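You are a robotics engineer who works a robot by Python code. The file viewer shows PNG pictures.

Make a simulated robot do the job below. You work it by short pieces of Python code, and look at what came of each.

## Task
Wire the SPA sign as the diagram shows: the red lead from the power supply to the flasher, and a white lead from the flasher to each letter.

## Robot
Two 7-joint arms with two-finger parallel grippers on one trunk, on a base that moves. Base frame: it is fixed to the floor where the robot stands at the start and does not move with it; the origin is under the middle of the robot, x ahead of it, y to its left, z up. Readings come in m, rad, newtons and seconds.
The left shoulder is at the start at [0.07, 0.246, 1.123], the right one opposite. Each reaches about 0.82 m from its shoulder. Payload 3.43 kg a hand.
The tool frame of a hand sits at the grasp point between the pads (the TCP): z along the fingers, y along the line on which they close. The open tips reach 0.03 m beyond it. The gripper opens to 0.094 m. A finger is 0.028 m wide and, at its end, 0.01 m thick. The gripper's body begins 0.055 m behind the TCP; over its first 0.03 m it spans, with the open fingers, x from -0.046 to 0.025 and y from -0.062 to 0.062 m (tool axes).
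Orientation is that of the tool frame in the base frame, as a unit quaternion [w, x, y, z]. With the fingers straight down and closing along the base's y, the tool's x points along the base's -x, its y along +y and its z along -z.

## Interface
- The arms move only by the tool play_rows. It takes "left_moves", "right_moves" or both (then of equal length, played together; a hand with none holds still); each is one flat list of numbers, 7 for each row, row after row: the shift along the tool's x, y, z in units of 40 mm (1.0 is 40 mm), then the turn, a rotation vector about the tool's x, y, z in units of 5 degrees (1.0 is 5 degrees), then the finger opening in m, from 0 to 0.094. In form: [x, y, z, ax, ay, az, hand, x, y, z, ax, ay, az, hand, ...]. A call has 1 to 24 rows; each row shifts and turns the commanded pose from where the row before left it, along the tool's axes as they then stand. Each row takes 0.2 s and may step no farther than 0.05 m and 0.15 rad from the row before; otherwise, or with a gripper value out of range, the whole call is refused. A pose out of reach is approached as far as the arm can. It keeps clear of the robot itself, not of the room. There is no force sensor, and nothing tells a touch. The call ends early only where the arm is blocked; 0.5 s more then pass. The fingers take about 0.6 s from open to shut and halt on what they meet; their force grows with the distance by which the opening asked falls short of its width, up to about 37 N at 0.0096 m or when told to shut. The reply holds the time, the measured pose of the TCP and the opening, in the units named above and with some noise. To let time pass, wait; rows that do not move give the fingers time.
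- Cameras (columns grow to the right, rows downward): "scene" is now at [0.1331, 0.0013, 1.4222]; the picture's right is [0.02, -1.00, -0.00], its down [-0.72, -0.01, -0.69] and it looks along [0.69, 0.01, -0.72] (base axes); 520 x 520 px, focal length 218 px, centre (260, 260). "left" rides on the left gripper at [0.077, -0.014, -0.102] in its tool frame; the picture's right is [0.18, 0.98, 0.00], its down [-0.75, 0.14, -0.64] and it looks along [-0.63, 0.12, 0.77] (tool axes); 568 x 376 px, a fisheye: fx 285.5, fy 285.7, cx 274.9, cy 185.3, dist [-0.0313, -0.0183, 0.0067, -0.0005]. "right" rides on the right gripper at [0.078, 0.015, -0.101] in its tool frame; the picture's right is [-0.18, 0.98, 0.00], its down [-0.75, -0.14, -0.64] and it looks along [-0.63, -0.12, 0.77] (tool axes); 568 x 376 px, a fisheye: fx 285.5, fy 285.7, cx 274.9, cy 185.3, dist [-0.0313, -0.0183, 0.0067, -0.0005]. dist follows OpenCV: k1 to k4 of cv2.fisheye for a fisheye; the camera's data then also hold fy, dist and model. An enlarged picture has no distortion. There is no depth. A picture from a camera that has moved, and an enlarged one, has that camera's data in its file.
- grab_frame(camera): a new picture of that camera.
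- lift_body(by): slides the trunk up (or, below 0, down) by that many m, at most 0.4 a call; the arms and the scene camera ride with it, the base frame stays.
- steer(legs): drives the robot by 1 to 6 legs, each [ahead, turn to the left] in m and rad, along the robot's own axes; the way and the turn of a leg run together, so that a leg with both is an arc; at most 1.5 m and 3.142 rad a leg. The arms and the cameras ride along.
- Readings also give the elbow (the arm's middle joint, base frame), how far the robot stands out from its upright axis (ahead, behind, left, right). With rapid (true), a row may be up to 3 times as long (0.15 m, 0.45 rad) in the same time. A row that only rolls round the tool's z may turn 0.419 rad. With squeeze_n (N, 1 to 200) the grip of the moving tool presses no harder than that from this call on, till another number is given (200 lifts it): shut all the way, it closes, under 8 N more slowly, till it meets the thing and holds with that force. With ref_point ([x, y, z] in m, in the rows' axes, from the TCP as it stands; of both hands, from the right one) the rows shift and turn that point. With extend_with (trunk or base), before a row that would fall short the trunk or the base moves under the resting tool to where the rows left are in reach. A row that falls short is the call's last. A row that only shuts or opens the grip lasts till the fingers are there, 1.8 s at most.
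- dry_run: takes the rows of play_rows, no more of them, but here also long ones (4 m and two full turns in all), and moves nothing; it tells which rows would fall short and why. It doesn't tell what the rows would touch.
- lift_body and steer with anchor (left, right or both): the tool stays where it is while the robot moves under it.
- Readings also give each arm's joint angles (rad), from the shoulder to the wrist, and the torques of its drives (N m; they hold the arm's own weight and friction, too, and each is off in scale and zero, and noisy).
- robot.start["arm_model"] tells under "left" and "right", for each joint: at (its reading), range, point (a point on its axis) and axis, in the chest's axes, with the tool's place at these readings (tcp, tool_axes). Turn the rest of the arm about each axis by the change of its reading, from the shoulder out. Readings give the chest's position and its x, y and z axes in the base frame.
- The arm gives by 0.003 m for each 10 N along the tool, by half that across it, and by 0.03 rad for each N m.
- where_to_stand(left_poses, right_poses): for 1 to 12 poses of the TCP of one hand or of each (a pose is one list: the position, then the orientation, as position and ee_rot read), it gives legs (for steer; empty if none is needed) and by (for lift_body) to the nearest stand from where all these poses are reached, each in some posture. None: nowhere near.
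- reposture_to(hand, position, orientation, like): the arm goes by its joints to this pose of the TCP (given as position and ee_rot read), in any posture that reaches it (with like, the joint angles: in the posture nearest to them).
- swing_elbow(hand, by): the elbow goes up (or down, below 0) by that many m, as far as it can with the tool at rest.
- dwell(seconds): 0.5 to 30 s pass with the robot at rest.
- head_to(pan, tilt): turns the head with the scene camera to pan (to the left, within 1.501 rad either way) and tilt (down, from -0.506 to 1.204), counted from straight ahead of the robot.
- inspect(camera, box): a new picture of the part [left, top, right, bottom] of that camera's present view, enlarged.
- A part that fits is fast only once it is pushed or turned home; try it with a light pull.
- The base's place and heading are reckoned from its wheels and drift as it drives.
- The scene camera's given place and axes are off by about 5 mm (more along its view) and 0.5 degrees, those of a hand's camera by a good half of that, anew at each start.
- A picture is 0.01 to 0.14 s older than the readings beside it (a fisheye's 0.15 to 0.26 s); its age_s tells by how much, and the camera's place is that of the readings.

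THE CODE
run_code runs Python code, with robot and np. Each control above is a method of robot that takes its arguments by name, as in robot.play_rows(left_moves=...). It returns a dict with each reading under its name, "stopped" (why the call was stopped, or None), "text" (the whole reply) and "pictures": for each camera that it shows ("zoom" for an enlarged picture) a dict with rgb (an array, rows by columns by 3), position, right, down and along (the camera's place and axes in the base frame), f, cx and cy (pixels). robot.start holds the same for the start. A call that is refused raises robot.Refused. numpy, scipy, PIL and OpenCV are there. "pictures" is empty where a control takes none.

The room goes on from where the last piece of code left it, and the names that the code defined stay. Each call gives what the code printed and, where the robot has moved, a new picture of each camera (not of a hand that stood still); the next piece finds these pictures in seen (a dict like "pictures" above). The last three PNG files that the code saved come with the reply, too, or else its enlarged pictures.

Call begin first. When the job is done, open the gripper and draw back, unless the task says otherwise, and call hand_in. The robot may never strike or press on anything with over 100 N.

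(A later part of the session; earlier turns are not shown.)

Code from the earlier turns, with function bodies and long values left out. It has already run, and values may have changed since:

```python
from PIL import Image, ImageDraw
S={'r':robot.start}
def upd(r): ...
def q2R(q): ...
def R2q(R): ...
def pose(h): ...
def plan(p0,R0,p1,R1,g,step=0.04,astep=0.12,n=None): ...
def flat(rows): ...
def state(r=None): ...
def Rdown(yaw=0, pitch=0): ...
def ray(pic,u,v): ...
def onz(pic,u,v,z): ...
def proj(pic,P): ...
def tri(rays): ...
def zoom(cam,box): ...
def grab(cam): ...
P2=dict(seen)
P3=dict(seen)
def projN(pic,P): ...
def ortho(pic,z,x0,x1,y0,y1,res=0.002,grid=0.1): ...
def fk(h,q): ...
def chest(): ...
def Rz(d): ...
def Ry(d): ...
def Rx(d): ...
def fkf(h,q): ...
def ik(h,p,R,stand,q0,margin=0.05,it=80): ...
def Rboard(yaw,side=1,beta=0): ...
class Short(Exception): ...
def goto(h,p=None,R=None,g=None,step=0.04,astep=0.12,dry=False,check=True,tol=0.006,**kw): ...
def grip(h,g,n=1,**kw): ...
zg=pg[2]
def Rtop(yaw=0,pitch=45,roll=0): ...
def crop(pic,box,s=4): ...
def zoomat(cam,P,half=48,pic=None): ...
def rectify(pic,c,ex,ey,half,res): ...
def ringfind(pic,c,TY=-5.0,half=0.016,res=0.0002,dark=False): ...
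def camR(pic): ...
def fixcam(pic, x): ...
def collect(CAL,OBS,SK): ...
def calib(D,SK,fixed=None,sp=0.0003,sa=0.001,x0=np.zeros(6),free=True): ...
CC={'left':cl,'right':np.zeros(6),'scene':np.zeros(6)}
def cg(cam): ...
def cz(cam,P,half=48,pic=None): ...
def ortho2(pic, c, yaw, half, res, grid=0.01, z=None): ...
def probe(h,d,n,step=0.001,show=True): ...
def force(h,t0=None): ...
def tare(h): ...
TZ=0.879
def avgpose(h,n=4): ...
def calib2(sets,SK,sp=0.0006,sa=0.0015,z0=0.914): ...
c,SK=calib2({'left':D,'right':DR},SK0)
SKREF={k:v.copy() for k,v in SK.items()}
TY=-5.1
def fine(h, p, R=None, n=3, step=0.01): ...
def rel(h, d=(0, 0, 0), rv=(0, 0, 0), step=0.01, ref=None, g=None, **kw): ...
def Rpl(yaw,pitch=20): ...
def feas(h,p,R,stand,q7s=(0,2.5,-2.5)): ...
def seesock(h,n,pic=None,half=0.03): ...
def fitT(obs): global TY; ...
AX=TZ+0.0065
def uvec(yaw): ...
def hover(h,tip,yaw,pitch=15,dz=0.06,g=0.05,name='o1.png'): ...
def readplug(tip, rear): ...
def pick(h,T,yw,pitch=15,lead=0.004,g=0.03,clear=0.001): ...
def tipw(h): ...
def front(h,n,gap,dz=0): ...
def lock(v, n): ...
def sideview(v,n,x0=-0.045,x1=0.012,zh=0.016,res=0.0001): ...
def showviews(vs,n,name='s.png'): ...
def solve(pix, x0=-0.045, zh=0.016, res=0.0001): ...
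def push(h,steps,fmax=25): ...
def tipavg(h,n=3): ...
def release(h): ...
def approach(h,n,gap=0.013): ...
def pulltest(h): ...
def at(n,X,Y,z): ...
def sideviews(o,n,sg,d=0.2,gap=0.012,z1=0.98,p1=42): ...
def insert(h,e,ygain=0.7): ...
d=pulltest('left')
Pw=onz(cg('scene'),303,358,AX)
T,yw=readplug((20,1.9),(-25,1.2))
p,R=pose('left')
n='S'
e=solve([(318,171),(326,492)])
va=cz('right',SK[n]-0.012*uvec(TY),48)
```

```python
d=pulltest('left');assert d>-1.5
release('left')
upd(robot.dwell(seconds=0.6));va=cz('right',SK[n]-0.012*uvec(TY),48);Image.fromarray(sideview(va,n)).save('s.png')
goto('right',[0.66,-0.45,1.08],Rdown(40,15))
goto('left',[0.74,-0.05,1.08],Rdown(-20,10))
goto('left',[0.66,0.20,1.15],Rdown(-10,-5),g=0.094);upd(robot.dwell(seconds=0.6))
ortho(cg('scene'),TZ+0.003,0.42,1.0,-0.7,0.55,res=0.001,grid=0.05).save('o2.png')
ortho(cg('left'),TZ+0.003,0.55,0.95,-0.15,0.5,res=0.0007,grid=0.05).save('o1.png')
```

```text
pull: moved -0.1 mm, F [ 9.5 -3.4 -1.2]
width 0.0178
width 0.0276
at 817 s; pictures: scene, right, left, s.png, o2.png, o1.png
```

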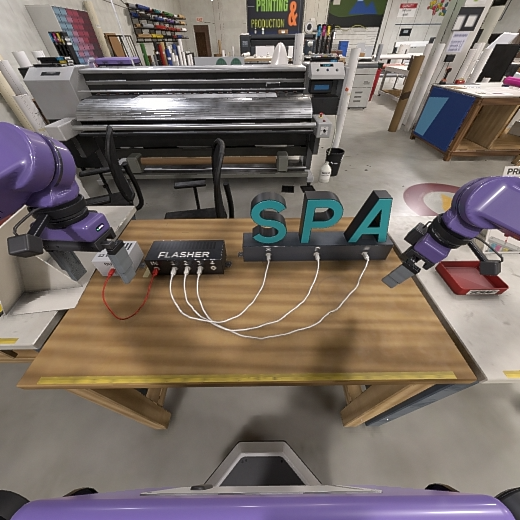

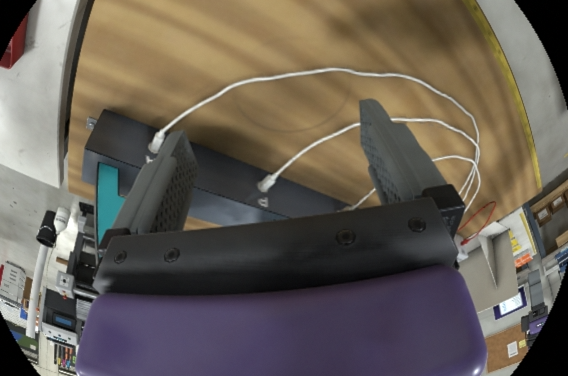

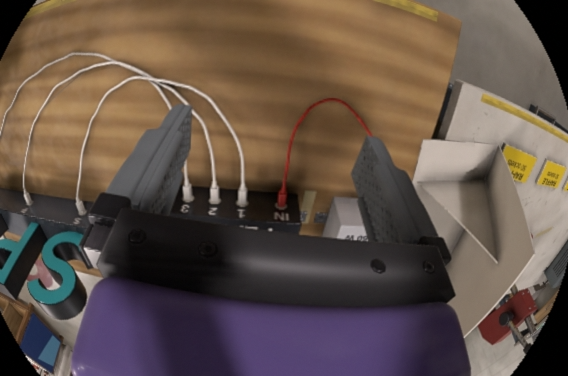

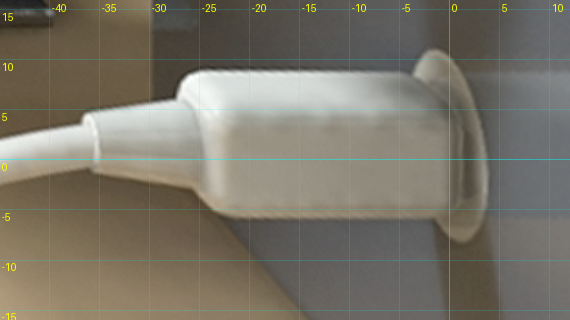

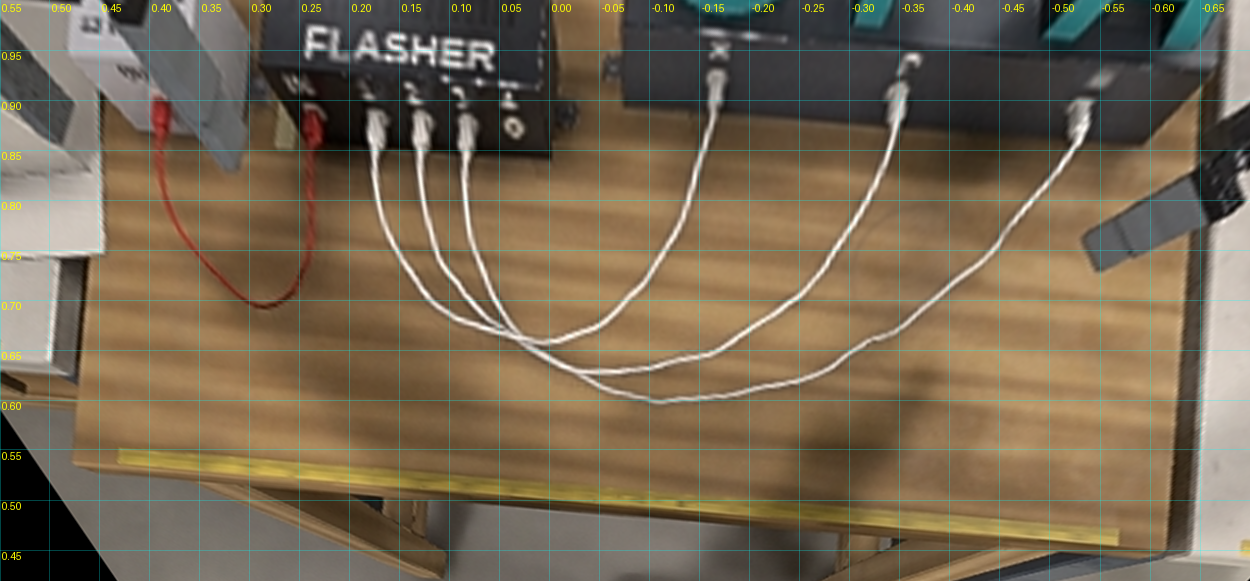

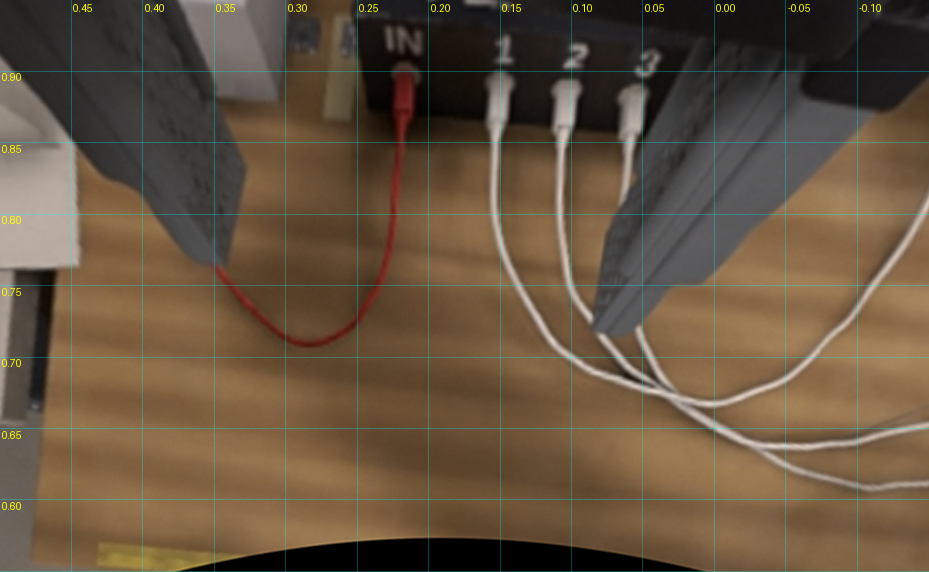

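```python
goto('right',[0.56,-0.45,1.12],Rdown(40,15))
r=upd(robot.lift_body(by=0.095))
r=upd(robot.steer(legs=[[0.12,0]]));print(r['stopped']);state()
goto('left',[0.82,0.25,1.27],Rdown(-95,0),g=0.05)
goto('left',[0.86,0.32,1.27],Rdown(-170,0))
Rp=Rboard(-88);pp=np.array([0.97,0.506,zg])
goto('left',pp-0.11*Rp[:,2],Rp);upd(robot.dwell(seconds=0.6));state();print(S['r']['left_joint angles'])
L=cg('left');z=zoom('left',[210,0,380,230])
```

```text
None
left [0.7794 0.1886 1.2431] [-0.045  0.086  0.995  0.005] w 0.094 elb [0.5563, 0.4015, 1.333]
right [ 0.6843 -0.4614  1.2134] [ 0.122 -0.341  0.931  0.044] w 0.0943 elb [0.3679, -0.6241, 1.2628]
t 821.5 base [0.3204, -0.0828, -0.092] chest [0.3254, -0.0805, 1.2519]
left [0.9698 0.4517 1.2229] [-0.249  0.968  0.018 -0.005] w 0.0503 elb [0.6493, 0.3182, 1.3159]
right [ 0.6804 -0.4602  1.2138] [ 0.123 -0.341  0.931  0.044] w 0.0943 elb [0.3679, -0.6241, 1.2628]
t 829.8 base [0.3203, -0.0828, -0.092] chest [0.3216, -0.0794, 1.2501]
[1.887, 0.77, 1.396, 0.651, -1.215, -2.187, -2.475]
at 830 s; pictures: scene, right, left, 1231_zoom.png
```

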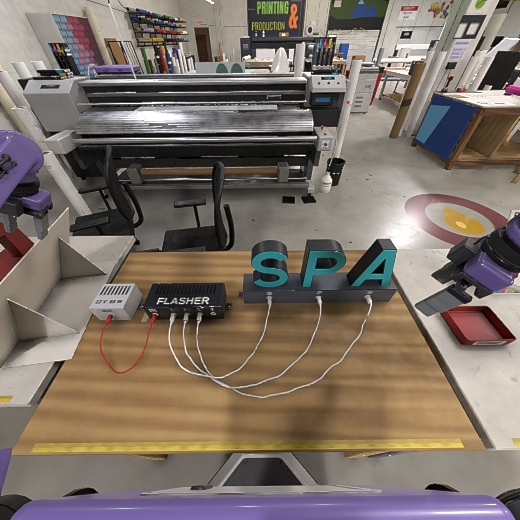

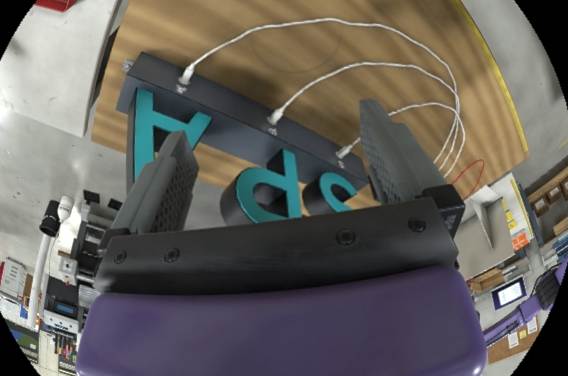

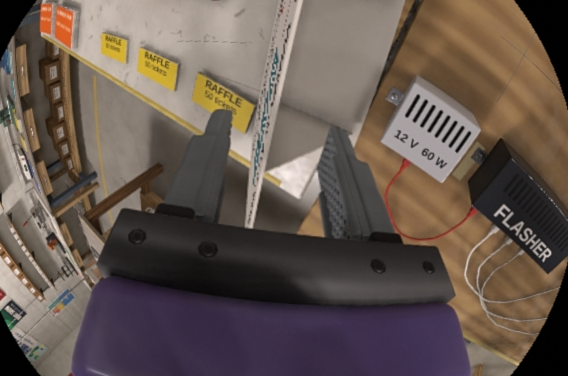

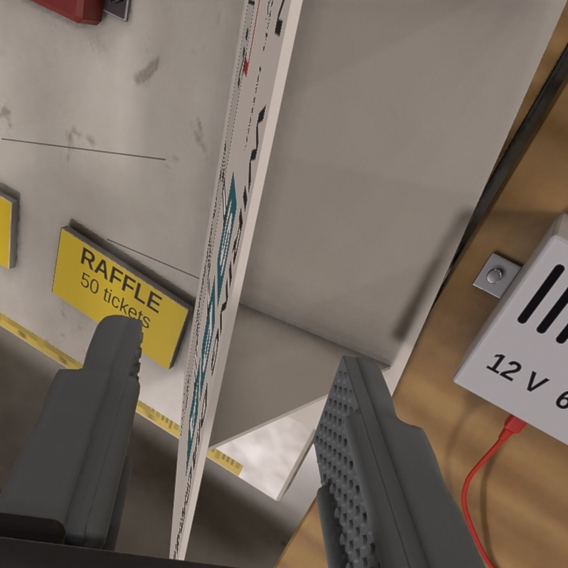

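```python
z=fixcam(z,CC['left']);p,R=pose('left');offs=[]
for u,v in[(298,2),(230,302),(181,556)]:
    P=onz(z,u,v,1.142);o=R.T@(P-p);print(P,o);offs.append(o)
print('near foot corner',onz(z,277,499,0.884))
dy=offs[1][1]
tg=p+R@np.array([0,dy,0.11]);tg[2]=zg;print(tg)
assert abs(dy)<0.012
goto('left',p+R@np.array([0,dy,0.02]),Rp,step=0.02)
goto('left',tg,Rp,step=0.02)
grip('left',0.02);grip('left',0.0,2)
goto('left',tg+[0,0,0.06],Rp,step=0.012);state()
```

```text
[1.05149051 0.49693579 1.142     ] [0.08338149 0.00208936 0.09114597]
[0.96763868 0.49611602 1.142     ] [-4.42408089e-04  9.19065544e-05  9.23150018e-02]
[0.8316611  0.49017958 1.142     ] [-0.13654681  0.00088519  0.09198929]
near foot corner [0.66878745 0.50600164 0.884     ]
[0.96775085 0.50466    1.12565982]
width 0.0202
width 0.0071
left [0.9691 0.5058 1.1836] [-0.242  0.97   0.014 -0.004] w 0.0071 elb [0.6523, 0.3178, 1.3014]
right [ 0.6813 -0.4587  1.2135] [ 0.122 -0.341  0.931  0.044] w 0.0943 elb [0.3679, -0.6239, 1.2599]
t 835.1 base [0.3203, -0.0828, -0.092] chest [0.3248, -0.0792, 1.2504]
at 835 s; pictures: scene, left
```

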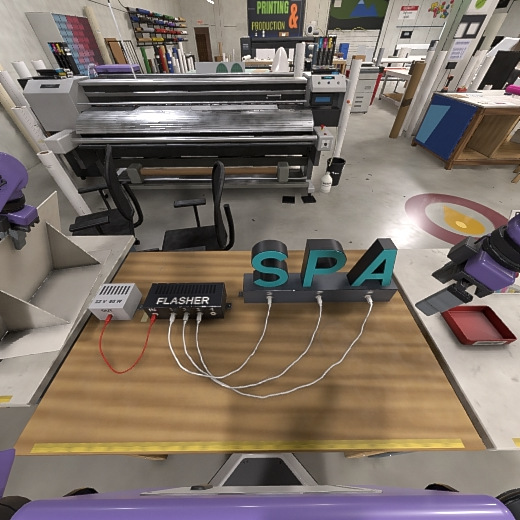

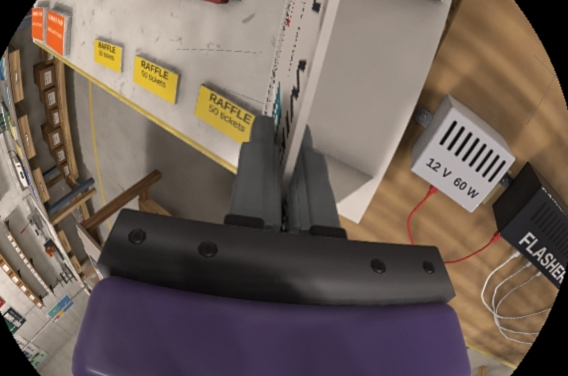

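```python
goto('left',[0.78,0.51,zg+0.08],Rboard(-88),step=0.02)
goto('left',[0.75,0.50,zg+0.08],Rboard(-20),step=0.02,astep=0.07)
goto('left',[0.735,0.36,zg+0.08],Rboard(-5),step=0.02,astep=0.06)
goto('left',[0.72,0.235,zg+0.08],Rboard(-5),step=0.02)
r=upd(robot.steer(legs=[[-0.12,0]]));print(r['stopped']);state();print(S['r']['left_joint angles'])
goto('right',[0.68,-0.30,1.10],Rdown(60,25))
goto('right',[0.73,-0.17,1.02],Rdown(80,30));upd(robot.dwell(seconds=0.6))
P,s,z=seesock('right','4',half=0.03);print(P,s,P-SKREF['4'])
```

```text
None
left [0.6036 0.2458 1.2038] [-0.188  0.715  0.652 -0.169] w 0.0071 elb [0.3859, 0.3011, 1.4973]
right [ 0.567  -0.4483  1.2119] [ 0.121 -0.34   0.932  0.044] w 0.0943 elb [0.2501, -0.6105, 1.2604]
t 846.8 base [0.207, -0.0692, -0.096] chest [0.2096, -0.068, 1.2535]
[2.953, 0.494, 0.0, 1.885, 0.173, -1.969, -0.775]
[0.85598396 0.03118653 0.914     ] 0.9278958439826965 [2.66192994e-03 6.02607301e-03 2.17496395e-05]
at 851 s; pictures: scene, right, left, 1257_zoom.png
```

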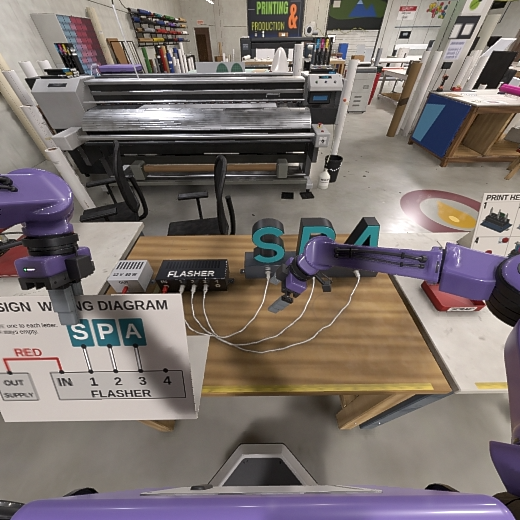

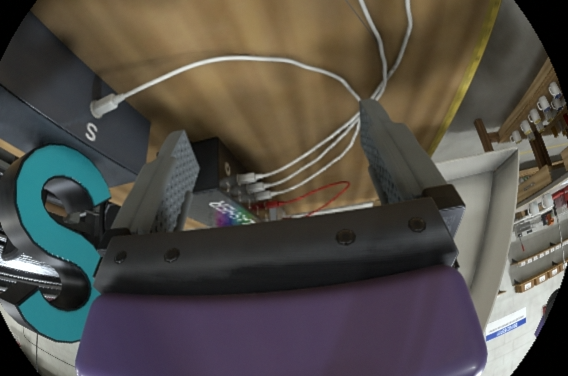

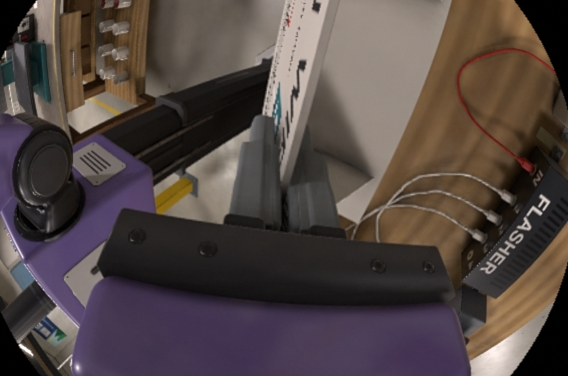

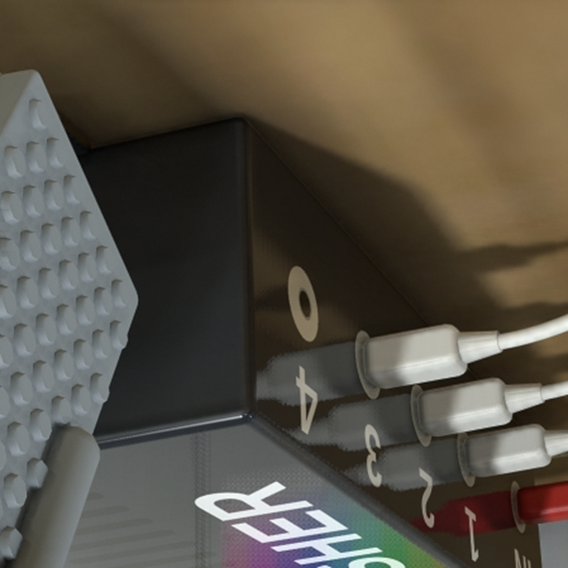

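```python
Rb=Rboard(-4)
goto('left',[0.595,0.235,zg+0.015],Rb,step=0.012)
L1=cg('left')
goto('left',[0.595,0.235,zg+0.003],Rb,step=0.004);tare('left')
goto('left',[0.595,0.235,zg-0.0005],Rb,step=0.002);print(np.round(force('left'),1));state()
upd(robot.dwell(seconds=0.6))
ortho(cg('left'),TZ+0.003,0.5,0.95,-0.15,0.5,res=0.0007,grid=0.05).save('o1.png')
```

```text
[0.5 0.1 5.6]
left [0.595  0.235  1.1248] [-0.182  0.707  0.662 -0.168] w 0.0071 elb [0.4183, 0.3108, 1.4789]
right [ 0.7297 -0.1696  1.0209] [ 0.199 -0.62   0.741  0.166] w 0.0943 elb [0.4869, -0.4884, 1.2963]
t 855.0 base [0.2069, -0.0692, -0.094] chest [0.2048, -0.0677, 1.2552]
at 856 s; pictures: scene, left, o1.png
```

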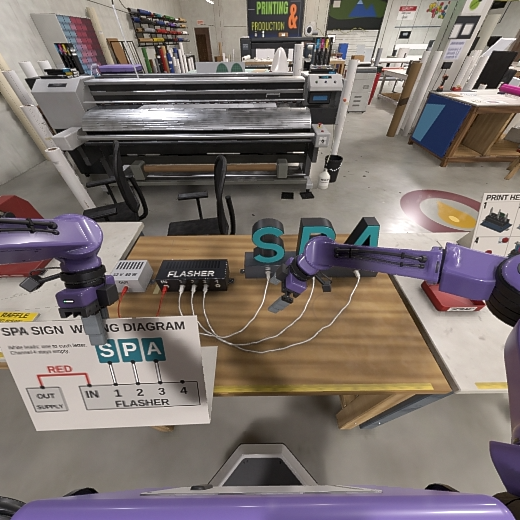

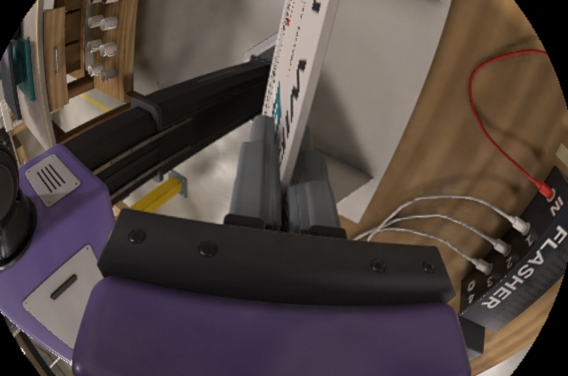

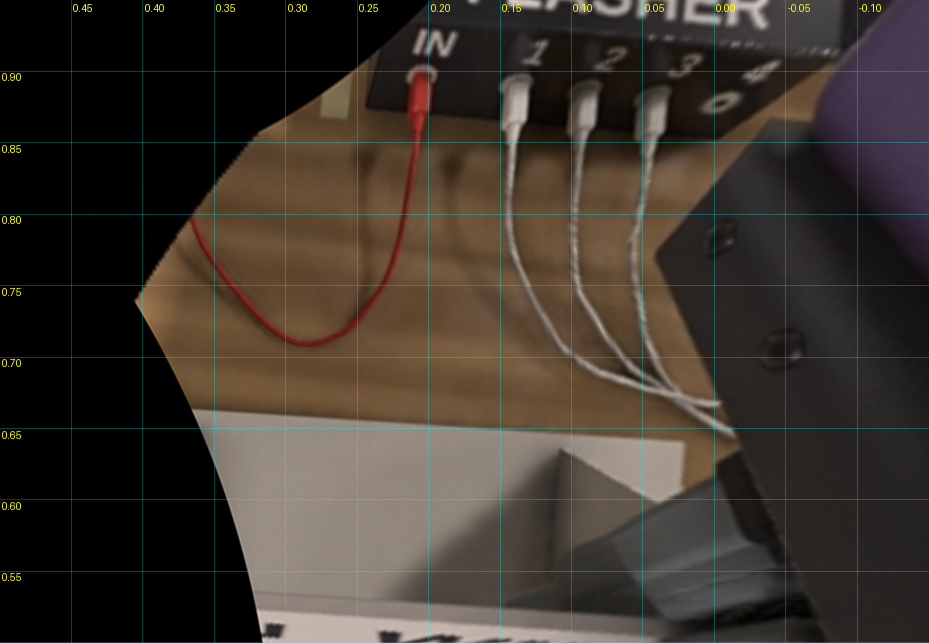

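```python
tare('left')
for i in range(3):
    rel('left',[0.02,-0.001,0],step=0.004);print(np.round(force('left'),1),S['r']['left_position'])
upd(robot.dwell(seconds=0.6))
z=cz('right',[0.74,0.1,0.89],75)
ortho(cg('left'),TZ+0.003,0.5,0.95,-0.15,0.5,res=0.0007,grid=0.05).save('o1.png');Image.fromarray(z['rgb'][::-1,::-1]).save('a.png')
```

```text
[-2.8  0.1 -3. ] [0.6132, 0.2338, 1.1251]
[-1.9 -0.5 -5.9] [0.635, 0.234, 1.1258]
[-0.6 -1.9 -9.1] [0.6532, 0.2324, 1.1263]
at 861 s; pictures: scene, left, o1.png, a.png
```

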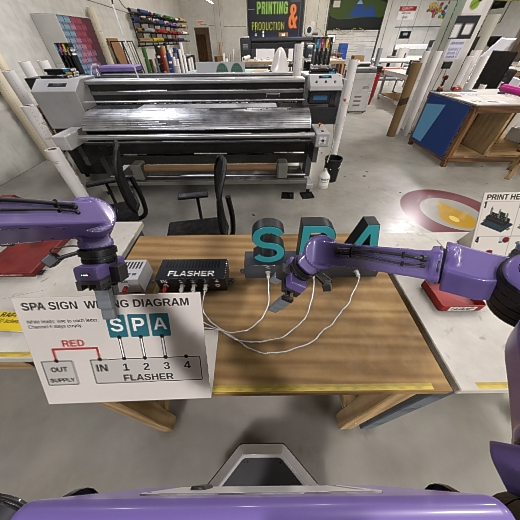

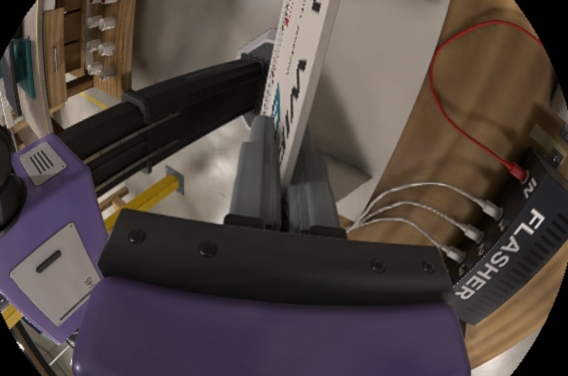

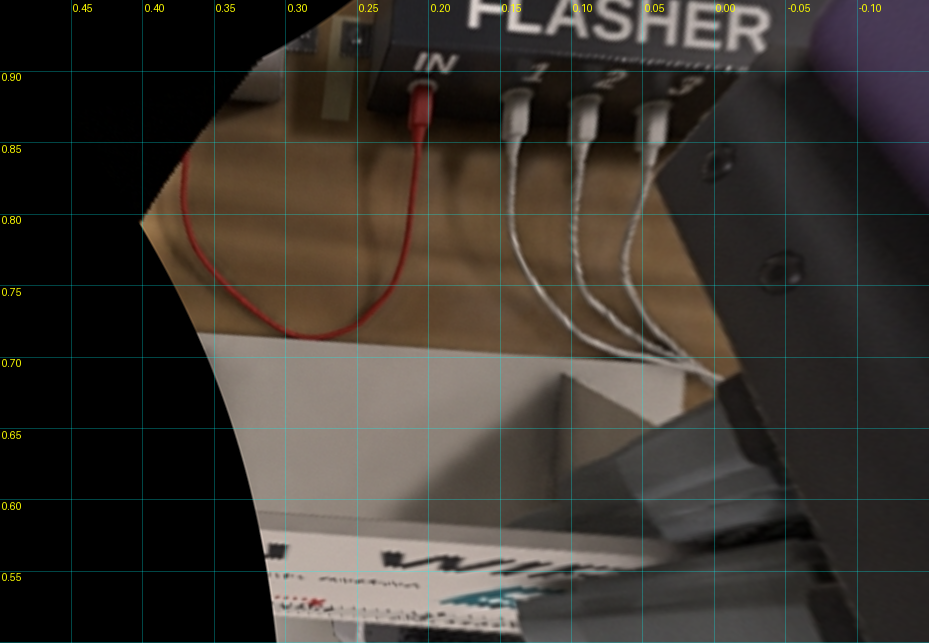

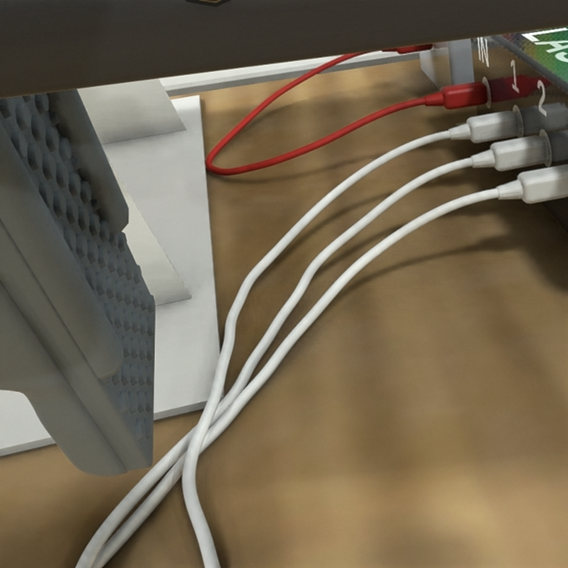

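```python
for i in range(3):
    tare('left');rel('left',[0.015,-0.0015,0],step=0.004);print(np.round(force('left'),1),S['r']['left_position'])
upd(robot.dwell(seconds=0.6))
z=cz('right',[0.78,0.1,0.89],75)
ortho(cg('left'),TZ+0.003,0.5,0.95,-0.15,0.5,res=0.0007,grid=0.05).save('o1.png');Image.fromarray(z['rgb'][::-1,::-1]).save('a.png')
```

```text
[-0.3  0.  -1.5] [0.6698, 0.2317, 1.1259]
[ 0.9 -0.6  0.3] [0.6831, 0.2291, 1.1246]
[-0.5 -0.3 -3. ] [0.699, 0.2295, 1.125]
at 865 s; pictures: scene, left, o1.png, a.png
```

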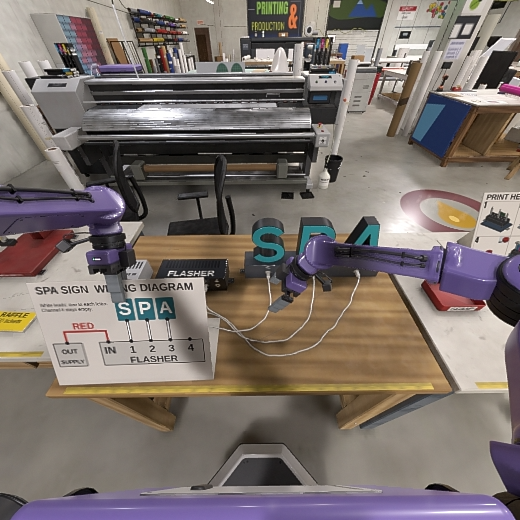

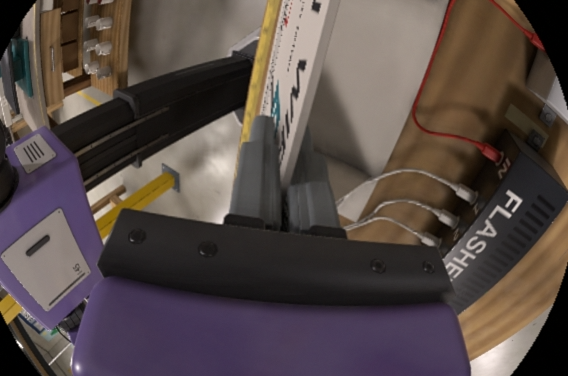

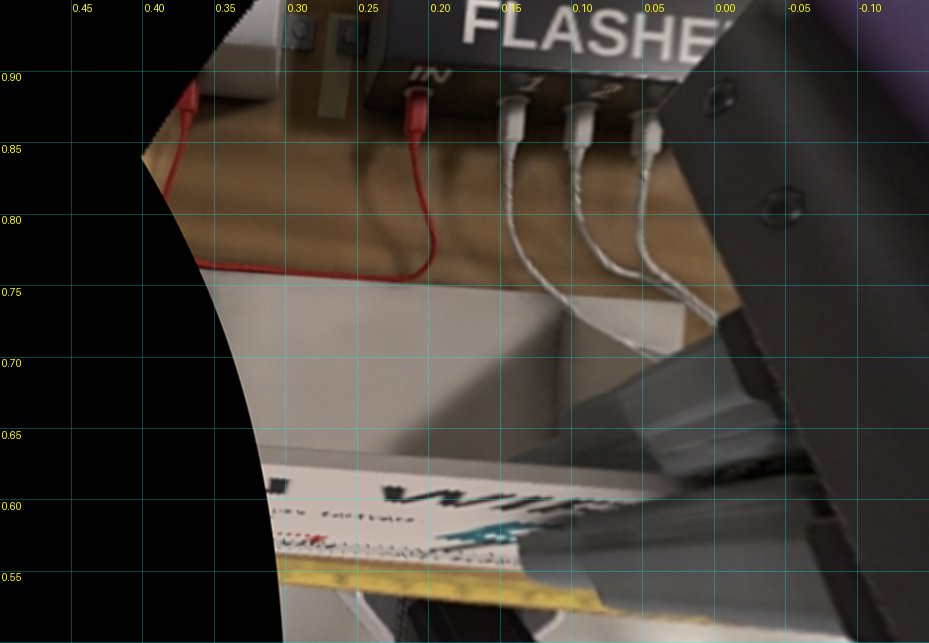

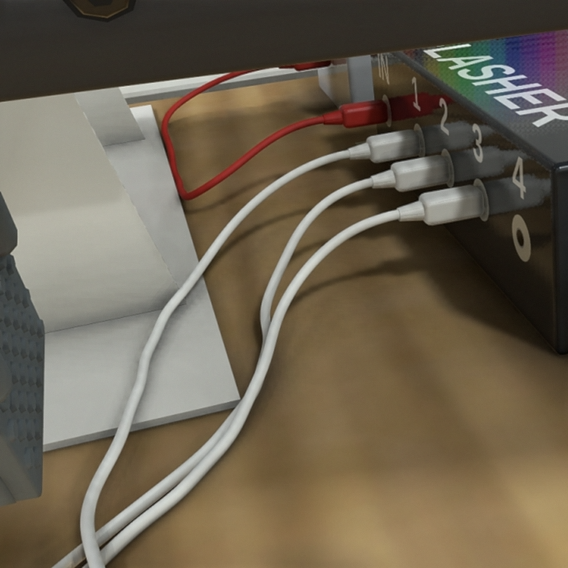

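```python
for i in range(3):
    tare('left');rel('left',[0.014,-0.0017,0],step=0.004);print(np.round(force('left'),1),S['r']['left_position'])
upd(robot.dwell(seconds=0.6))
z=cz('right',[0.80,0.1,0.89],75)
ortho(cg('left'),TZ+0.003,0.5,0.95,-0.15,0.5,res=0.0007,grid=0.05).save('o1.png');Image.fromarray(z['rgb'][::-1,::-1]).save('a.png')
```

```text
[ 0.5  0.2 -0.5] [0.7118, 0.2274, 1.1262]
[-1.7 -0.3  0.2] [0.7261, 0.2271, 1.125]
[ 0.8 -1.1 -1.2] [0.7412, 0.2238, 1.1245]
at 870 s; pictures: scene, left, o1.png, a.png
```

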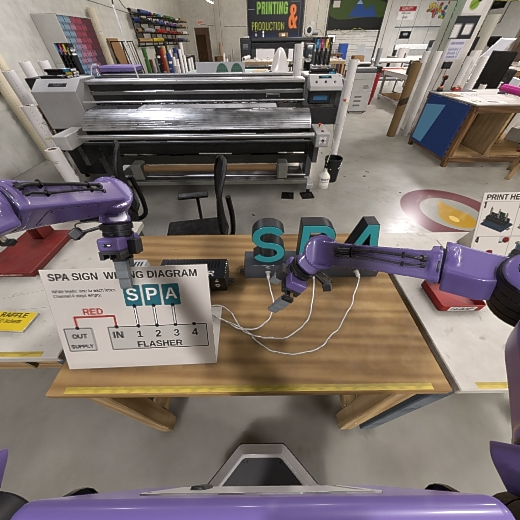

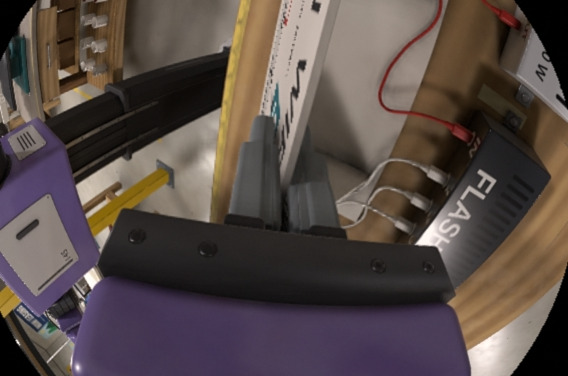

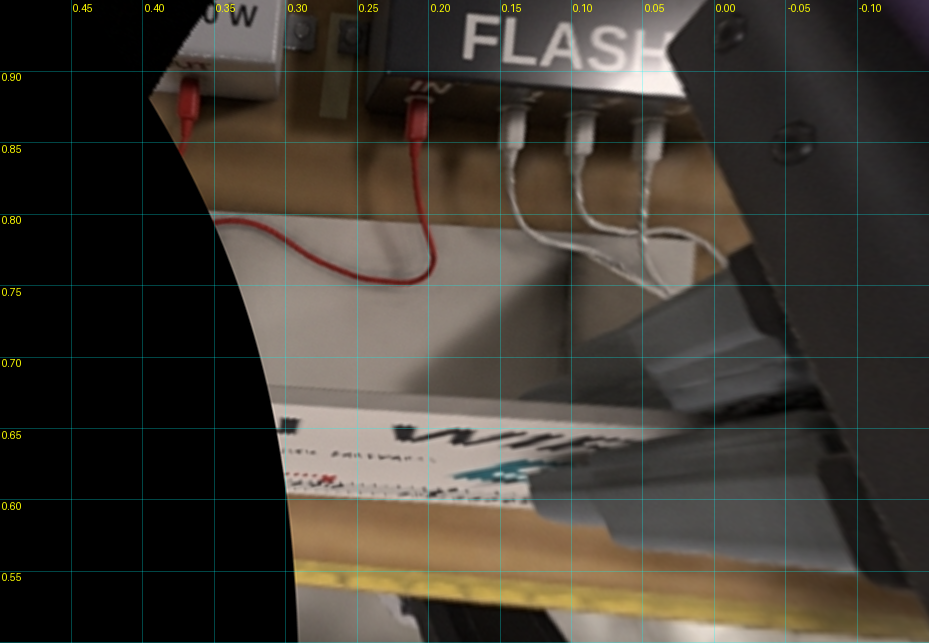

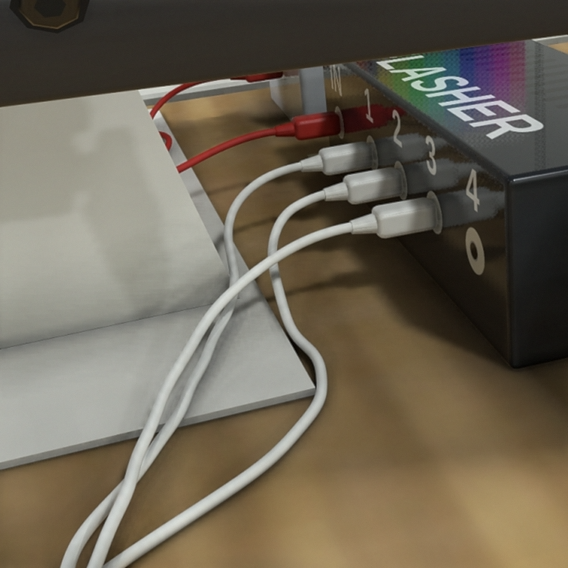

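```python
grip('left',0.015);grip('left',0.045,2)
p,R=pose('left')
goto('left',p-0.10*R[:,2],R,step=0.02)
goto('left',[0.83,0.2,1.30],Rdown(-50,0),g=0.094)
goto('left',[0.83,0.2,1.30],Rdown(-5,0));upd(robot.dwell(seconds=1.0))
L=cg('left');L0=fixcam(P3['left'],CC['left'])
a=ortho(L0,TZ+0.003,0.7,1.05,-0.15,0.55,res=0.0007,grid=0.05);b=ortho(L,TZ+0.003,0.7,1.05,-0.15,0.55,res=0.0007,grid=0.05)
Image.fromarray(np.vstack([np.array(a),np.array(b)])).save('o1.png')
a=ortho(P2['scene'],TZ+0.002,0.5,0.8,-0.15,0.55,res=0.0008,grid=0.05);b=ortho(cg('scene'),TZ+0.002,0.5,0.8,-0.15,0.55,res=0.0008,grid=0.05)
Image.fromarray(np.vstack([np.array(a),np.array(b)])).save('o2.png')
zz=cz('left',SK['OUT']+[-0.03,0,0],55);Image.fromarray(zz['rgb'][::-1,::-1]).save('a.png')
```

```text
width 0.0152
width 0.0454
at 878 s; pictures: scene, left, o1.png, o2.png, a.png
```

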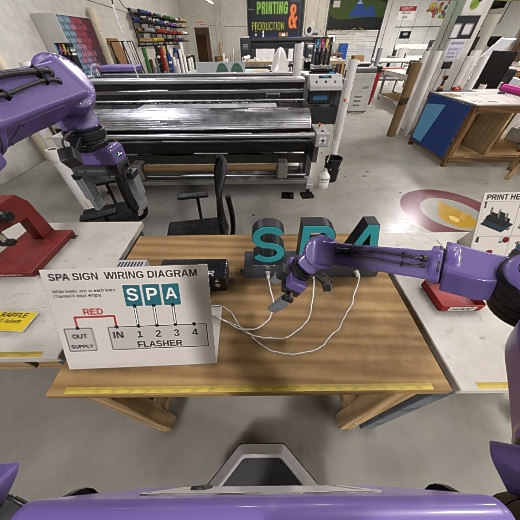

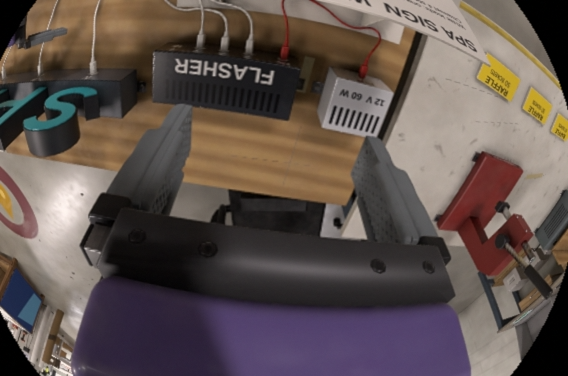

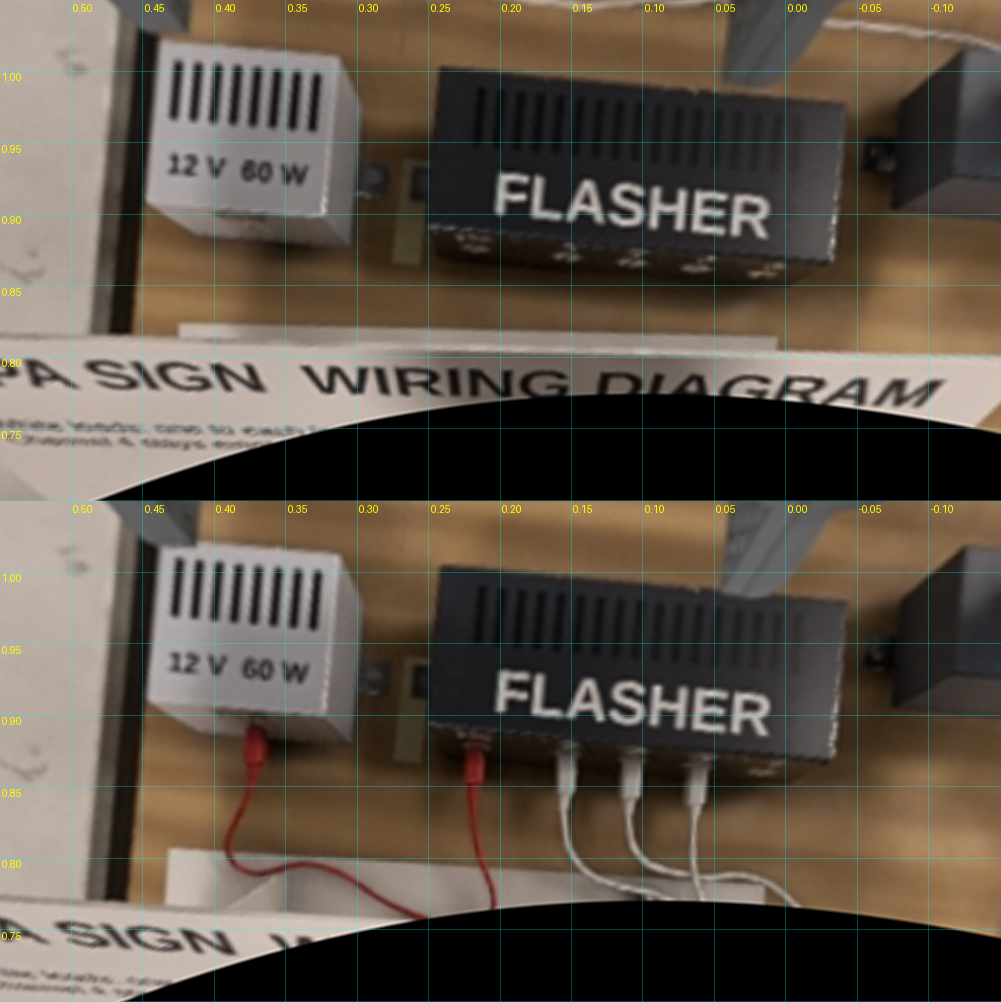

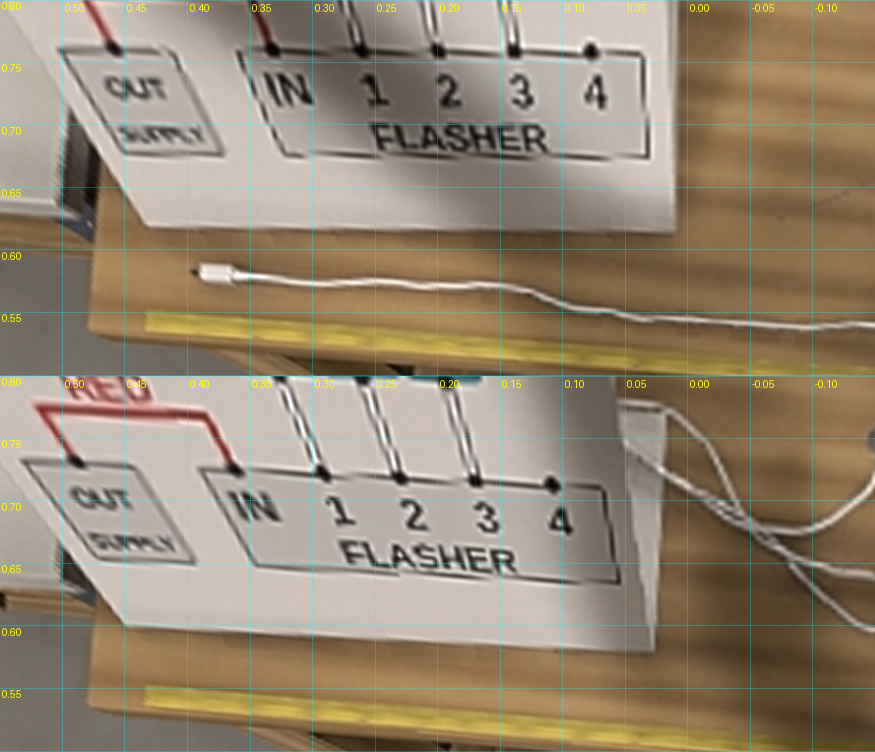

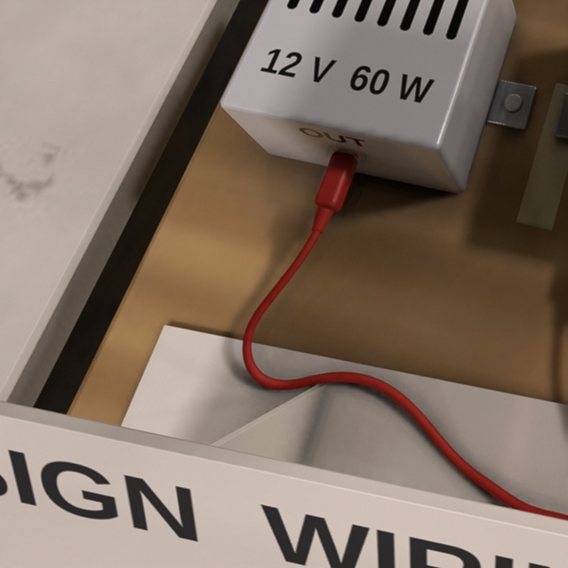

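```python
ims=[]
ims.append(cz('right',SK['2']+[-0.015,0.06,0],48)['rgb'][::-1,::-1])
goto('left',[0.70,0.30,1.36],Rdown(-5,0))
goto('right',[0.74,-0.30,1.05],Rdown(60,22));upd(robot.dwell(seconds=0.6))
ims.append(cz('right',SK['S']+[-0.015,0,0],48)['rgb'][::-1,::-1])
goto('right',[0.73,-0.47,1.05],Rdown(60,22));upd(robot.dwell(seconds=0.6))
ims.append(cz('right',SK['P']+[-0.015,0,0],48)['rgb'][::-1,::-1])
goto('right',[0.72,-0.60,1.07],Rdown(55,16));upd(robot.dwell(seconds=0.6))
ims.append(cz('right',SK['A']+[-0.015,0,0],48)['rgb'][::-1,::-1])
Image.fromarray(np.vstack([np.hstack(ims[:2]),np.hstack(ims[2:])])).save('a.png')
goto('right',[0.58,-0.52,1.22],Rdown(20,5))
goto('left',[0.60,0.36,1.36],Rdown(-5,0))
upd(robot.dwell(seconds=3));state()
z=zoom('scene',[170,200,420,400]);Image.fromarray(z['rgb']).save('b.png')
```

```text
left [0.6038 0.3613 1.3585] [ 0.001  0.041  0.999 -0.003] w 0.0934 elb [0.3631, 0.1281, 1.5311]
right [ 0.5815 -0.5146  1.2194] [ 0.042 -0.172  0.984  0.008] w 0.0943 elb [0.2636, -0.6103, 1.2908]
t 894.0 base [0.2069, -0.0692, -0.094] chest [0.2048, -0.0675, 1.2543]
at 894 s; pictures: scene, right, left, a.png, b.png
```

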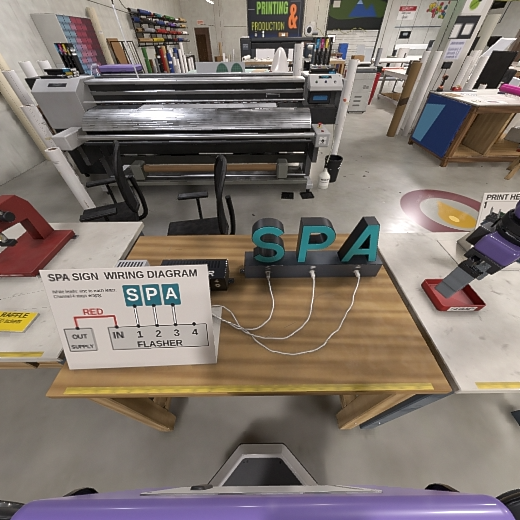

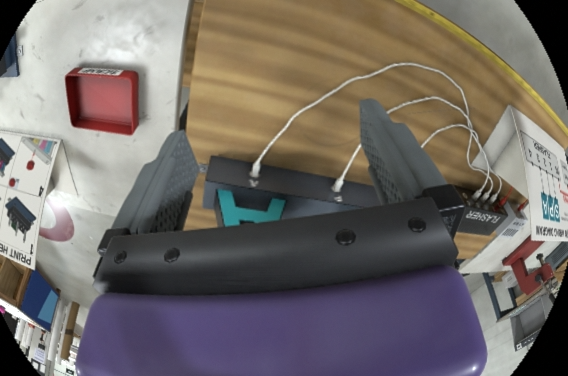

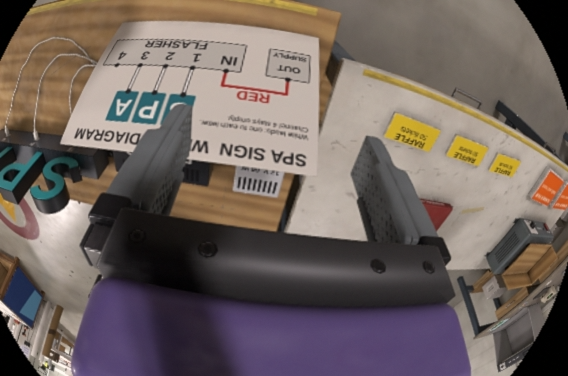

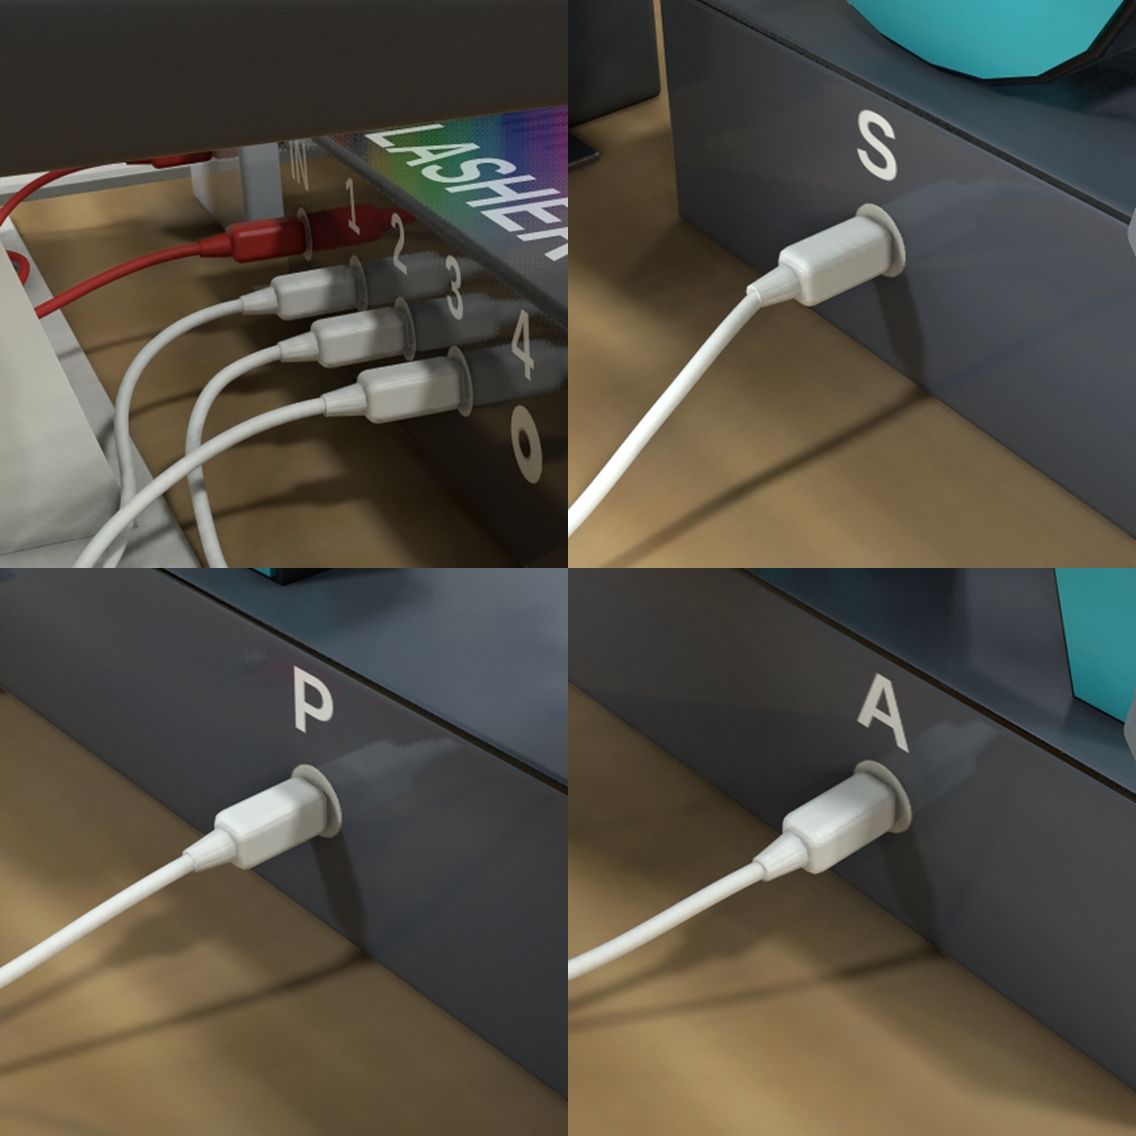

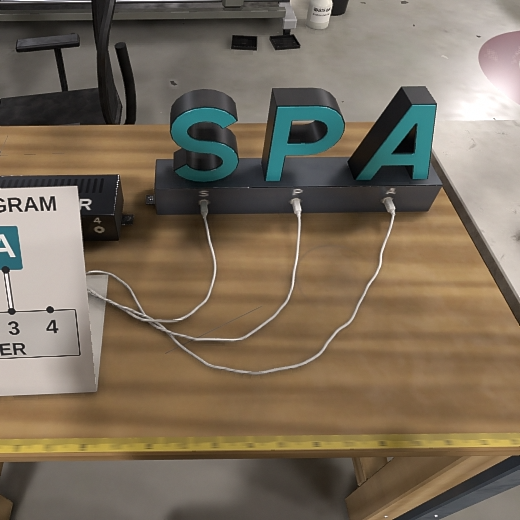

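Request:
hand_in()

```text
Handed in.
```

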